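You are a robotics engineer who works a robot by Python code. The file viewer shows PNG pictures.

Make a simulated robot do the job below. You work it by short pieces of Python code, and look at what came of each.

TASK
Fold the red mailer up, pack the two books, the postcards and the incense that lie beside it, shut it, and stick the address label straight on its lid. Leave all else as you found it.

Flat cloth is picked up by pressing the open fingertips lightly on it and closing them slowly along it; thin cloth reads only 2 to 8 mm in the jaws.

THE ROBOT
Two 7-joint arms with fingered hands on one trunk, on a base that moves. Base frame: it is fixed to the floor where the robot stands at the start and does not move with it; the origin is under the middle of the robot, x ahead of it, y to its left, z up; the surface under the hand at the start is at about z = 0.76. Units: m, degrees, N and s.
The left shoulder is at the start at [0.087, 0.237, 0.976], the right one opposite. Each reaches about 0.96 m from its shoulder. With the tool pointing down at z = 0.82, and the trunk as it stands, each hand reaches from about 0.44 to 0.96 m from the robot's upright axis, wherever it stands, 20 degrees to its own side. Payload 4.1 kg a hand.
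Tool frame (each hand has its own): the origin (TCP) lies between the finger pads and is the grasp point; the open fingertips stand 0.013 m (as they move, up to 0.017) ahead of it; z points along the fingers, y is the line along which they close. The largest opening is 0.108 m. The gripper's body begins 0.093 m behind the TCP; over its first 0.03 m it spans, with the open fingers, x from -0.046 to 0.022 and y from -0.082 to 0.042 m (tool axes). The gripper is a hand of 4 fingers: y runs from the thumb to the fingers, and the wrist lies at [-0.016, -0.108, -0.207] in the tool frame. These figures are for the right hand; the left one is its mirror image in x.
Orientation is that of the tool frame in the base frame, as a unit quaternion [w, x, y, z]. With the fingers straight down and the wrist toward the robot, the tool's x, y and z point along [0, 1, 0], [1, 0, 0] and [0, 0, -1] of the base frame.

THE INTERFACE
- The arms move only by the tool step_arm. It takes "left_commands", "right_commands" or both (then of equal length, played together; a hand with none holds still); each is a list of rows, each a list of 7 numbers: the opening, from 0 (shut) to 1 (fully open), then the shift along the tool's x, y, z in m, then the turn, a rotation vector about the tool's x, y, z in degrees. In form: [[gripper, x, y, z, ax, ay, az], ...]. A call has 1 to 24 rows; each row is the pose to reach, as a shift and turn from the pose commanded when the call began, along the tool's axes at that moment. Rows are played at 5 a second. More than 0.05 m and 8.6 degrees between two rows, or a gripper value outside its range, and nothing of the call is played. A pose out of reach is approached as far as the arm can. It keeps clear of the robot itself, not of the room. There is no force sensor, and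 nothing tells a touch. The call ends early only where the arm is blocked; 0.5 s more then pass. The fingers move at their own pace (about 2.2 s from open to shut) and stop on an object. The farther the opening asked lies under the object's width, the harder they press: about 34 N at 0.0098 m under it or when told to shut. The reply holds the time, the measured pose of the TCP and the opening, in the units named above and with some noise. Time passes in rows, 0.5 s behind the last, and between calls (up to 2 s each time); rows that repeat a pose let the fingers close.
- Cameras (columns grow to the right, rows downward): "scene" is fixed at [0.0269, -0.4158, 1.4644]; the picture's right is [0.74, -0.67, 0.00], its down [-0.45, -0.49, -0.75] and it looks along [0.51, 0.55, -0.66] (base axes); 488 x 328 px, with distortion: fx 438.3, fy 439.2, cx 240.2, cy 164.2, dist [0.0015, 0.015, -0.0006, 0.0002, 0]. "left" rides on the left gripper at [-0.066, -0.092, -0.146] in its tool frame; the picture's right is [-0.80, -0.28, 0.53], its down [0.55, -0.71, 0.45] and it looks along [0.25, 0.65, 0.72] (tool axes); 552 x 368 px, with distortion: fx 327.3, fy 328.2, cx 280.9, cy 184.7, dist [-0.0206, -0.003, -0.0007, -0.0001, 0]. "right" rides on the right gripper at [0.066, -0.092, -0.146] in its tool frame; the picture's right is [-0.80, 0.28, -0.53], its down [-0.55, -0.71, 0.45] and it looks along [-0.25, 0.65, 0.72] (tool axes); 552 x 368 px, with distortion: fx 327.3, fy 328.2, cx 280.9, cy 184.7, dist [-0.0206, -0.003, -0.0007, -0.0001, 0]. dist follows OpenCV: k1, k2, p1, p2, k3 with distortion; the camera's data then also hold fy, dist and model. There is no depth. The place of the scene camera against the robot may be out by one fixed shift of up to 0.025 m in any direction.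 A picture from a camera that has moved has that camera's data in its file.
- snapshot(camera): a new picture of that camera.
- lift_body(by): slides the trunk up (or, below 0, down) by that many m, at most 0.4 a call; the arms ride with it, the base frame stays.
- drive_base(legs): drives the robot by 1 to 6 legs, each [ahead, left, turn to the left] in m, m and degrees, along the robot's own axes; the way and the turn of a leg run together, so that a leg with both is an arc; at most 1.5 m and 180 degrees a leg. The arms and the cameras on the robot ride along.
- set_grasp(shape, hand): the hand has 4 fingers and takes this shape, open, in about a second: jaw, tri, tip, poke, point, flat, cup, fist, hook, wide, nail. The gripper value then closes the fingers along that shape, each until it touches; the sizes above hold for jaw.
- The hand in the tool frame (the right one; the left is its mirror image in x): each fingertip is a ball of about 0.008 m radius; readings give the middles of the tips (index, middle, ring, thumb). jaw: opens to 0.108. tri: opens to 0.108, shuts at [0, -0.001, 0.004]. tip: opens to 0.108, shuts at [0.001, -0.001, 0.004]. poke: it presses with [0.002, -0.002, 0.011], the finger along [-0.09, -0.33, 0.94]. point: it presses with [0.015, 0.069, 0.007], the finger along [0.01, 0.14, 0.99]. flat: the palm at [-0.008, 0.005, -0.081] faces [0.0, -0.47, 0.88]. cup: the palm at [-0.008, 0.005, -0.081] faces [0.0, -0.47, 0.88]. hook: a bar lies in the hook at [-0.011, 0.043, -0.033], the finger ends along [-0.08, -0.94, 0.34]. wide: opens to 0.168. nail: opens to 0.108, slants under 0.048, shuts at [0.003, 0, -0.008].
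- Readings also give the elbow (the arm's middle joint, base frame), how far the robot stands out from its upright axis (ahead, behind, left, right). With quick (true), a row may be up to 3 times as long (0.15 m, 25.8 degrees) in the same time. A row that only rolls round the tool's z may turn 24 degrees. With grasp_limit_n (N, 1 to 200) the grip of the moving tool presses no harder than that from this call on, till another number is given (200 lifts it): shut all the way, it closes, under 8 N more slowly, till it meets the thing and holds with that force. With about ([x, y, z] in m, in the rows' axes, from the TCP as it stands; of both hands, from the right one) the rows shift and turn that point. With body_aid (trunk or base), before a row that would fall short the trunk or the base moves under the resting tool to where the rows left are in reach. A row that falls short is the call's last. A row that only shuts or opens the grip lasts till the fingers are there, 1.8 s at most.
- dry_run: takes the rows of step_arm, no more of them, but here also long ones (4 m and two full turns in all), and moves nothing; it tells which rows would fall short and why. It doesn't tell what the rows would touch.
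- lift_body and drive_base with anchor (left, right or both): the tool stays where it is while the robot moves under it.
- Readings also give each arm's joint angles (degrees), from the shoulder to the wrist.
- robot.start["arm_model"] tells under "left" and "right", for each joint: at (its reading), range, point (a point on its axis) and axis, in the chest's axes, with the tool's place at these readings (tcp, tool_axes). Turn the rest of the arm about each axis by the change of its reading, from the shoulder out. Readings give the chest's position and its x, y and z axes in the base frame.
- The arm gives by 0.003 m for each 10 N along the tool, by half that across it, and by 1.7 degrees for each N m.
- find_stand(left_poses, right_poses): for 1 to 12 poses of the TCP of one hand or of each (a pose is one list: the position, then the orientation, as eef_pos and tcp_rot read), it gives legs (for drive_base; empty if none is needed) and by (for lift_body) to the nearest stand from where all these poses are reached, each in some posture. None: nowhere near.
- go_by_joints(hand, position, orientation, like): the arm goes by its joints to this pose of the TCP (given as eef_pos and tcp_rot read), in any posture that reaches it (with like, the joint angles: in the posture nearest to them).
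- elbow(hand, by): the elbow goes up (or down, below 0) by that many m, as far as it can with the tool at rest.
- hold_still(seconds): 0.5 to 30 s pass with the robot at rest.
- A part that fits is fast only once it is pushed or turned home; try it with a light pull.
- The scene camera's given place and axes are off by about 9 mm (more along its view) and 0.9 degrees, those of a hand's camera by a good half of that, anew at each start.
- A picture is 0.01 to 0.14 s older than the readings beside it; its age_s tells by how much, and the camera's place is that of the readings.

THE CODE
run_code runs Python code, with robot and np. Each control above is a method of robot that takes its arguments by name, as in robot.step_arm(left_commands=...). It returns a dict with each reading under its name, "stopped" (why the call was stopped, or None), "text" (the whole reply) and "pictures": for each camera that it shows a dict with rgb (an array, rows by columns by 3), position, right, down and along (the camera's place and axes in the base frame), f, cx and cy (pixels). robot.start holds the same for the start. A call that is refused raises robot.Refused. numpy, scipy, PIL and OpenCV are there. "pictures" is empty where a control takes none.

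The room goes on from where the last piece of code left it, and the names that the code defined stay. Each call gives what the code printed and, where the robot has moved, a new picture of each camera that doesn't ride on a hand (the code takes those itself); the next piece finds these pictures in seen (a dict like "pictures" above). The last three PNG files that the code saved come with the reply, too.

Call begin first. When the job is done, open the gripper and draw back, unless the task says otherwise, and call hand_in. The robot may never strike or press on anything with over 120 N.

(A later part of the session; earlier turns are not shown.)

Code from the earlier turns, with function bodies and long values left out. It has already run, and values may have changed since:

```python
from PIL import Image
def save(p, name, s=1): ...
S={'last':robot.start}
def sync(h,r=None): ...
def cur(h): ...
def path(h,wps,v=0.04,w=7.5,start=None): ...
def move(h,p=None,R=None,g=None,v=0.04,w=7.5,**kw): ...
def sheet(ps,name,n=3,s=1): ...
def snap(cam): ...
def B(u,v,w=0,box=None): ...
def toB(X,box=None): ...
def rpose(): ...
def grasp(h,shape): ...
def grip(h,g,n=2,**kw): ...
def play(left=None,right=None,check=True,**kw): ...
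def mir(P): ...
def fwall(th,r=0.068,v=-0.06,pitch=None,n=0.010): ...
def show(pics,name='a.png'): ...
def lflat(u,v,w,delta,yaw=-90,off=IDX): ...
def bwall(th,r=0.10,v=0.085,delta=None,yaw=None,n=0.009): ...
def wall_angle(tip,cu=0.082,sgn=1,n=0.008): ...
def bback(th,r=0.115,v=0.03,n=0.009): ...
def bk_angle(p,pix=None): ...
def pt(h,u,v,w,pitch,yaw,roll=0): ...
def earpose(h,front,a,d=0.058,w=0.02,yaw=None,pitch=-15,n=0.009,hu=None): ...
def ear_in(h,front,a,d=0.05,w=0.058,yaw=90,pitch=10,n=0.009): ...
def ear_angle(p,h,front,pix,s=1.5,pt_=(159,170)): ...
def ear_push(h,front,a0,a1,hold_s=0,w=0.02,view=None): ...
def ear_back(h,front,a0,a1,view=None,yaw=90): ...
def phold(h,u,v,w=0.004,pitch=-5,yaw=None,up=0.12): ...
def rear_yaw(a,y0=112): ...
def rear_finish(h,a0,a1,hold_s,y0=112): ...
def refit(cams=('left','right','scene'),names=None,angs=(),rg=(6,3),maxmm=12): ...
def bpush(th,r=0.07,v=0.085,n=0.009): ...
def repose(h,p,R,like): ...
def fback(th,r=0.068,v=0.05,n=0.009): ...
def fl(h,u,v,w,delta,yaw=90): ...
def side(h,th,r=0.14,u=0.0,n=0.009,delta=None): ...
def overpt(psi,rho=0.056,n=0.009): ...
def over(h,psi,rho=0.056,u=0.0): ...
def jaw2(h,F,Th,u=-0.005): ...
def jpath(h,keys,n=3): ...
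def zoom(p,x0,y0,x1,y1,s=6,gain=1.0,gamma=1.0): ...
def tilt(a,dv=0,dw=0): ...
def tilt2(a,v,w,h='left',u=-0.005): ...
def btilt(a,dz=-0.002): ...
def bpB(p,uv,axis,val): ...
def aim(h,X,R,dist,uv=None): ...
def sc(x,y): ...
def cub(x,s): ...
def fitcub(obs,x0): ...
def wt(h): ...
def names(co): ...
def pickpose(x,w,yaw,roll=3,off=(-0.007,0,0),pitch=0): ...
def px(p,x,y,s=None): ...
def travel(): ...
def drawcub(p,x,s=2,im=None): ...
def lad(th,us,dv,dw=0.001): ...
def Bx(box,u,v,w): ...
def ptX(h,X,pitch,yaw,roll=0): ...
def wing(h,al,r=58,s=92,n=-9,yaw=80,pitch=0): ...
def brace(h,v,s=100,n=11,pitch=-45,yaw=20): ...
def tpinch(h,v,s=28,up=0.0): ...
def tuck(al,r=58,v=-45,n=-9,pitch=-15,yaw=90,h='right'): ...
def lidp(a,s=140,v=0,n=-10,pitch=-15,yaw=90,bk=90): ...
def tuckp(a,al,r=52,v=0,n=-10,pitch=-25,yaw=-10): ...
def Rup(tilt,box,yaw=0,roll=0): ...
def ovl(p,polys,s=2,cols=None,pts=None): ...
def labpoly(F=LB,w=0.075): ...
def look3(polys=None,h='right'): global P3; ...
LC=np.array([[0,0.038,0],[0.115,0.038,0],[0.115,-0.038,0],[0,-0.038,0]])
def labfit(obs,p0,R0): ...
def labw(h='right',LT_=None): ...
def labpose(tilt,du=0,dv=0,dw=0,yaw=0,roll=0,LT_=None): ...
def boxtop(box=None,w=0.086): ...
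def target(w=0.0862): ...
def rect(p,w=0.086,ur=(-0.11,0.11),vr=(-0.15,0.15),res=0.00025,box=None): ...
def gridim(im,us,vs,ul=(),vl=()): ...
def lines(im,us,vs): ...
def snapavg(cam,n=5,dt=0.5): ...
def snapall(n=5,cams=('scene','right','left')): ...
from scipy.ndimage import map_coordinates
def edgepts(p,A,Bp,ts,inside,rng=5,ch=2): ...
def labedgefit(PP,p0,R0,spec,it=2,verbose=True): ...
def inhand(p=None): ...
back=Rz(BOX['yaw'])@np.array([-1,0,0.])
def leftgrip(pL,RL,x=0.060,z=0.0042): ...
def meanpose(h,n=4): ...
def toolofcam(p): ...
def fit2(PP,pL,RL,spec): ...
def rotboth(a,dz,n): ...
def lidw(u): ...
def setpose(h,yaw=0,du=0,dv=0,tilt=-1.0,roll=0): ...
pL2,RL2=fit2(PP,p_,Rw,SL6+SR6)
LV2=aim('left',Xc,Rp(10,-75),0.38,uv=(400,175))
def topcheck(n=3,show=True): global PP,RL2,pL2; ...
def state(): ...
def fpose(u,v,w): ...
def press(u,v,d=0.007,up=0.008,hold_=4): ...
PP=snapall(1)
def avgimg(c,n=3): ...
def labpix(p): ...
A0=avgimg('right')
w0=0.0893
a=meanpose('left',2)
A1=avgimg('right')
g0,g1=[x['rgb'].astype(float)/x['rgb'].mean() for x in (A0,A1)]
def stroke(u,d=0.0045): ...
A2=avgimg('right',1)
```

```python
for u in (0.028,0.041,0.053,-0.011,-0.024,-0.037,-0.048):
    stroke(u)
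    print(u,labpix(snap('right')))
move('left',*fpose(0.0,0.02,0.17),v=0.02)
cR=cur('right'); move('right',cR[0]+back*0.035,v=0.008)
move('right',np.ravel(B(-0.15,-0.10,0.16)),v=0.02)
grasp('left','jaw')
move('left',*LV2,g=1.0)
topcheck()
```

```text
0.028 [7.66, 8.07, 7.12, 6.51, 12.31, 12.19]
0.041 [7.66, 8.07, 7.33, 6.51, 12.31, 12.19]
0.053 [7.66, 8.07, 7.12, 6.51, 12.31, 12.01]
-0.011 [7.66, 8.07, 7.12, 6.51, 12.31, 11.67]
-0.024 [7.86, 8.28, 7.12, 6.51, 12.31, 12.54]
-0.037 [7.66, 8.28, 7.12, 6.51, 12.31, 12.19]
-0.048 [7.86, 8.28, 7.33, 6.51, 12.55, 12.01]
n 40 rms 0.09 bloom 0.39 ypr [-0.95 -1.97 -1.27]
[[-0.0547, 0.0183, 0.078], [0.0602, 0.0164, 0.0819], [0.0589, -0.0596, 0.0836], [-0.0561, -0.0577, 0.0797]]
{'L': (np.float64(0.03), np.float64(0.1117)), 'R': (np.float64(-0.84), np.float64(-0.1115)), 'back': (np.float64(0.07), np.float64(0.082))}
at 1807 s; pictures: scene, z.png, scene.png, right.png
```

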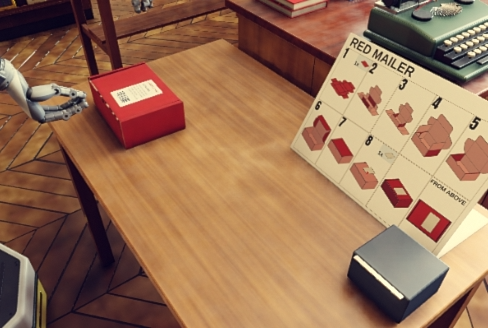

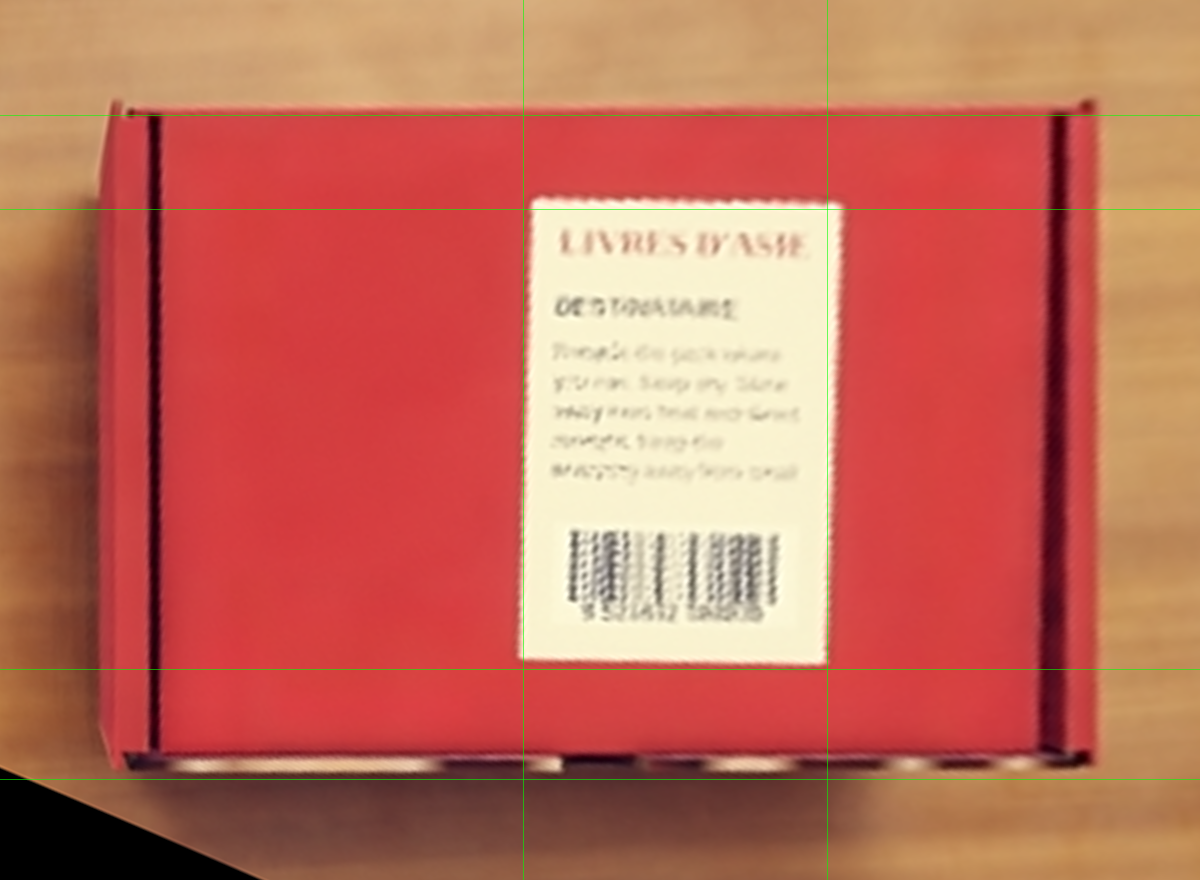

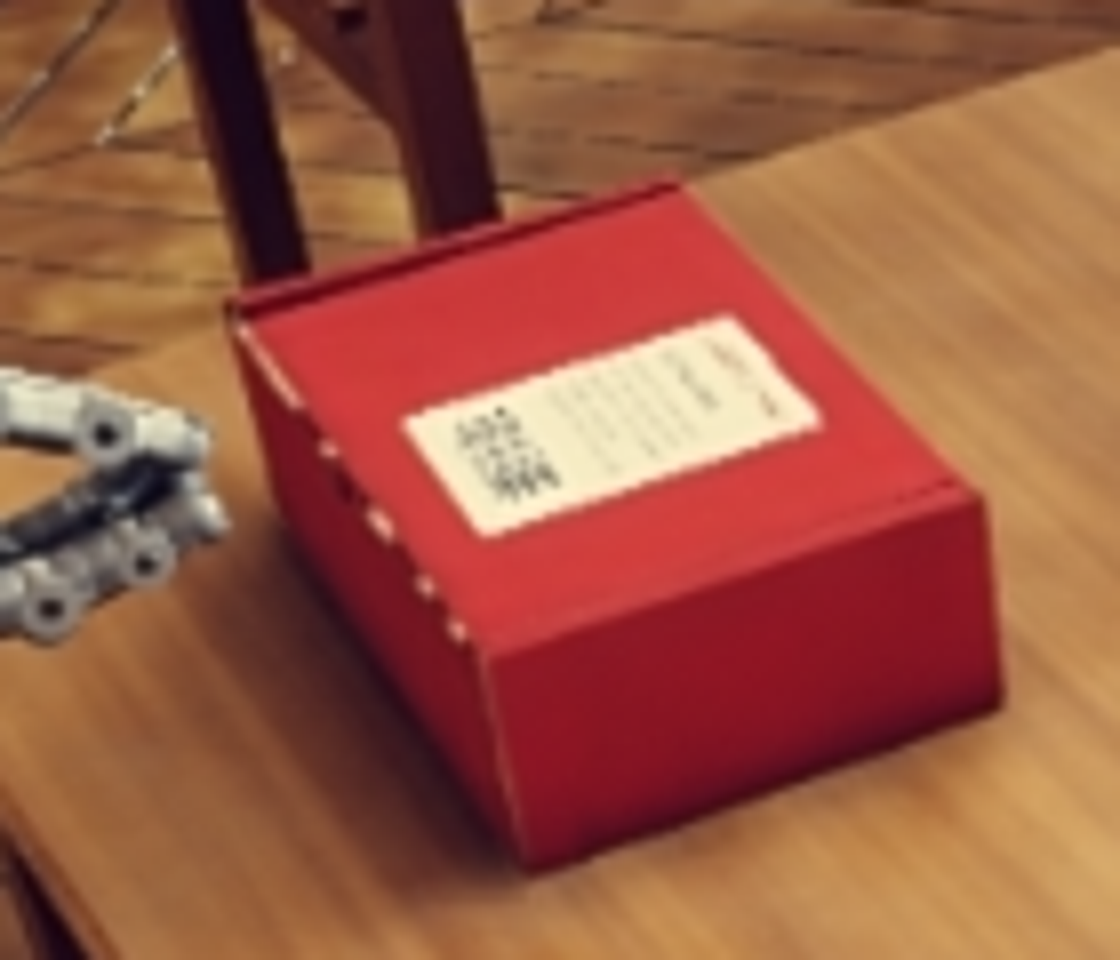

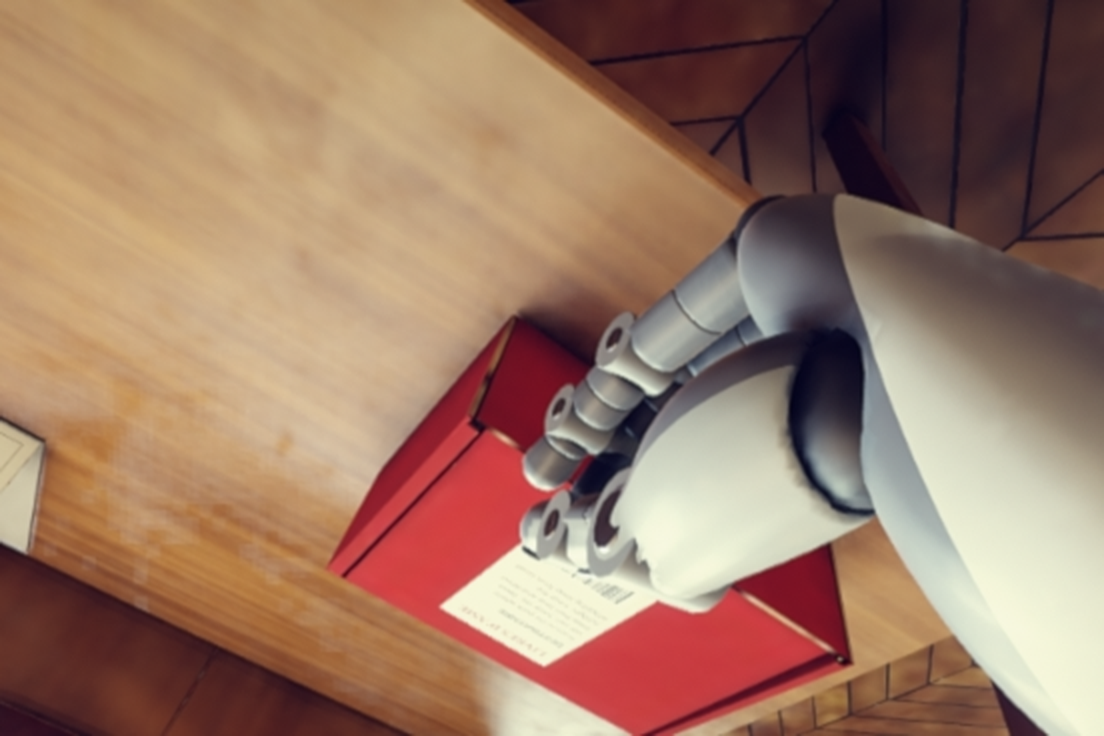

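```python
move('right',np.ravel(B(-0.16,-0.17,0.24)),v=0.02)
grip('right',1.0,n=3,grasp_limit_n=200)
Pa=snap('left')
robot.hold_still(seconds=30); S['last']=robot.hold_still(seconds=30)
Pb=snap('left')
print('change in 60 s', np.percentile(np.abs(Pa['rgb'].astype(float)/Pa['rgb'].mean()-Pb['rgb']/Pb['rgb'].mean())[50:310,300:540],[50,99,99.9]).round(3))
topcheck(show=False)
im,us,vs=rect(PP['left'],w=0.083); Image.fromarray(im).save('z.png')
r=robot.drive_base(legs=[[-0.25,0,0]]); S['last']=r; sync('left'); sync('right'); print(rpose(),r['stopped'])
print(r['left_grip_width'],r['right_grip_width'],r['left_eef_pos'],r['right_eef_pos'])
s0=robot.start['pictures']['scene']; s1=snap('scene')
sheet([s0['rgb'],s1['rgb']],'cmp.png',n=1,s=2.5)
```

```text
change in 60 s [0.006 0.073 0.086]
n 40 rms 0.1 bloom 0.44 ypr [-0.99 -1.91 -1.11]
[[-0.0548, 0.0181, 0.0777], [0.0602, 0.0161, 0.0815], [0.0588, -0.0598, 0.083], [-0.0561, -0.0578, 0.0791]]
{'L': (np.float64(0.02), np.float64(0.1117)), 'R': (np.float64(-0.85), np.float64(-0.1114)), 'back': (np.float64(0.07), np.float64(0.0819))}
[ -0.3951   0.8422 -25.4   ] None
0.1046 0.1054 [0.3443, 0.6865, 1.0394] [0.0852, 0.4588, 0.9994]
at 1875 s; pictures: scene, z.png, cmp.png
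```

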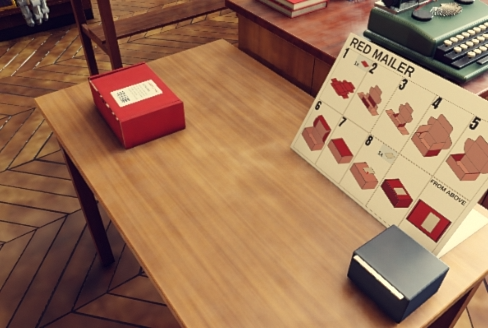

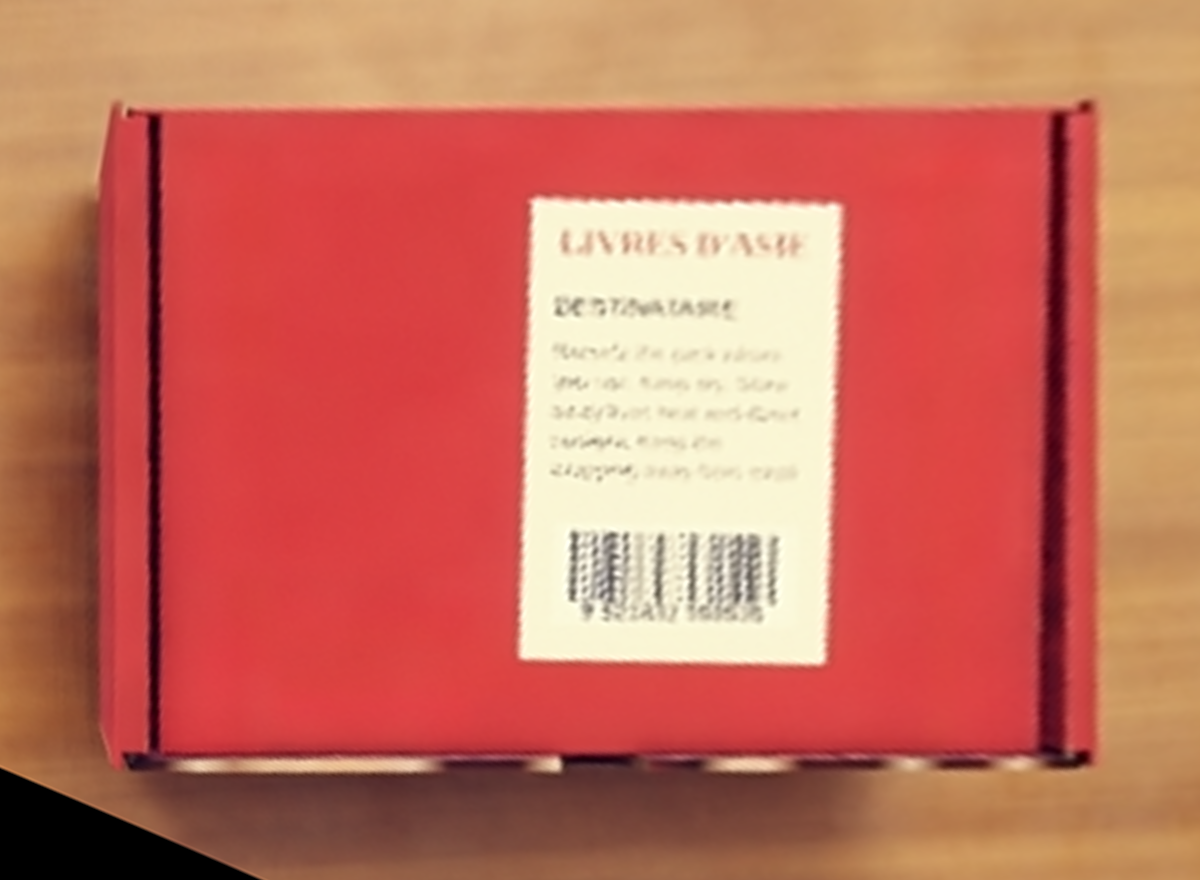

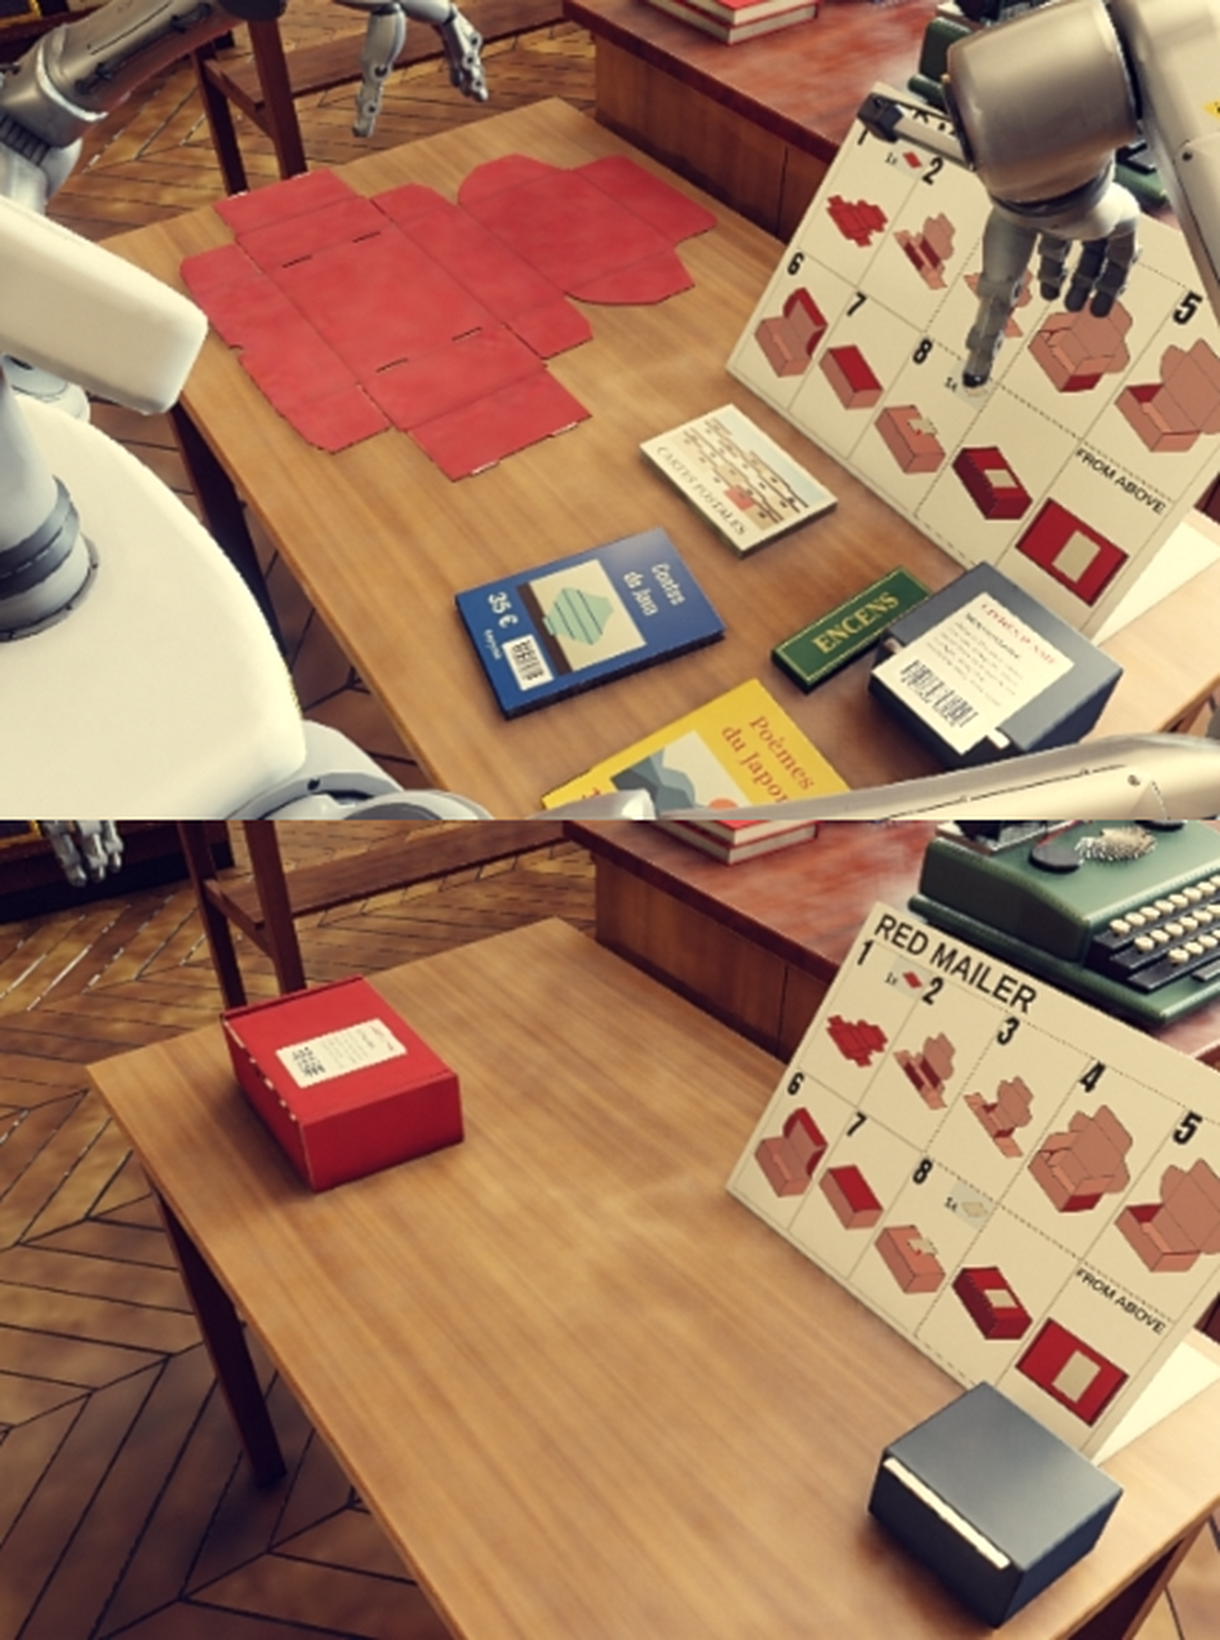

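Request:
hand_in()

```text
Handed in.
```

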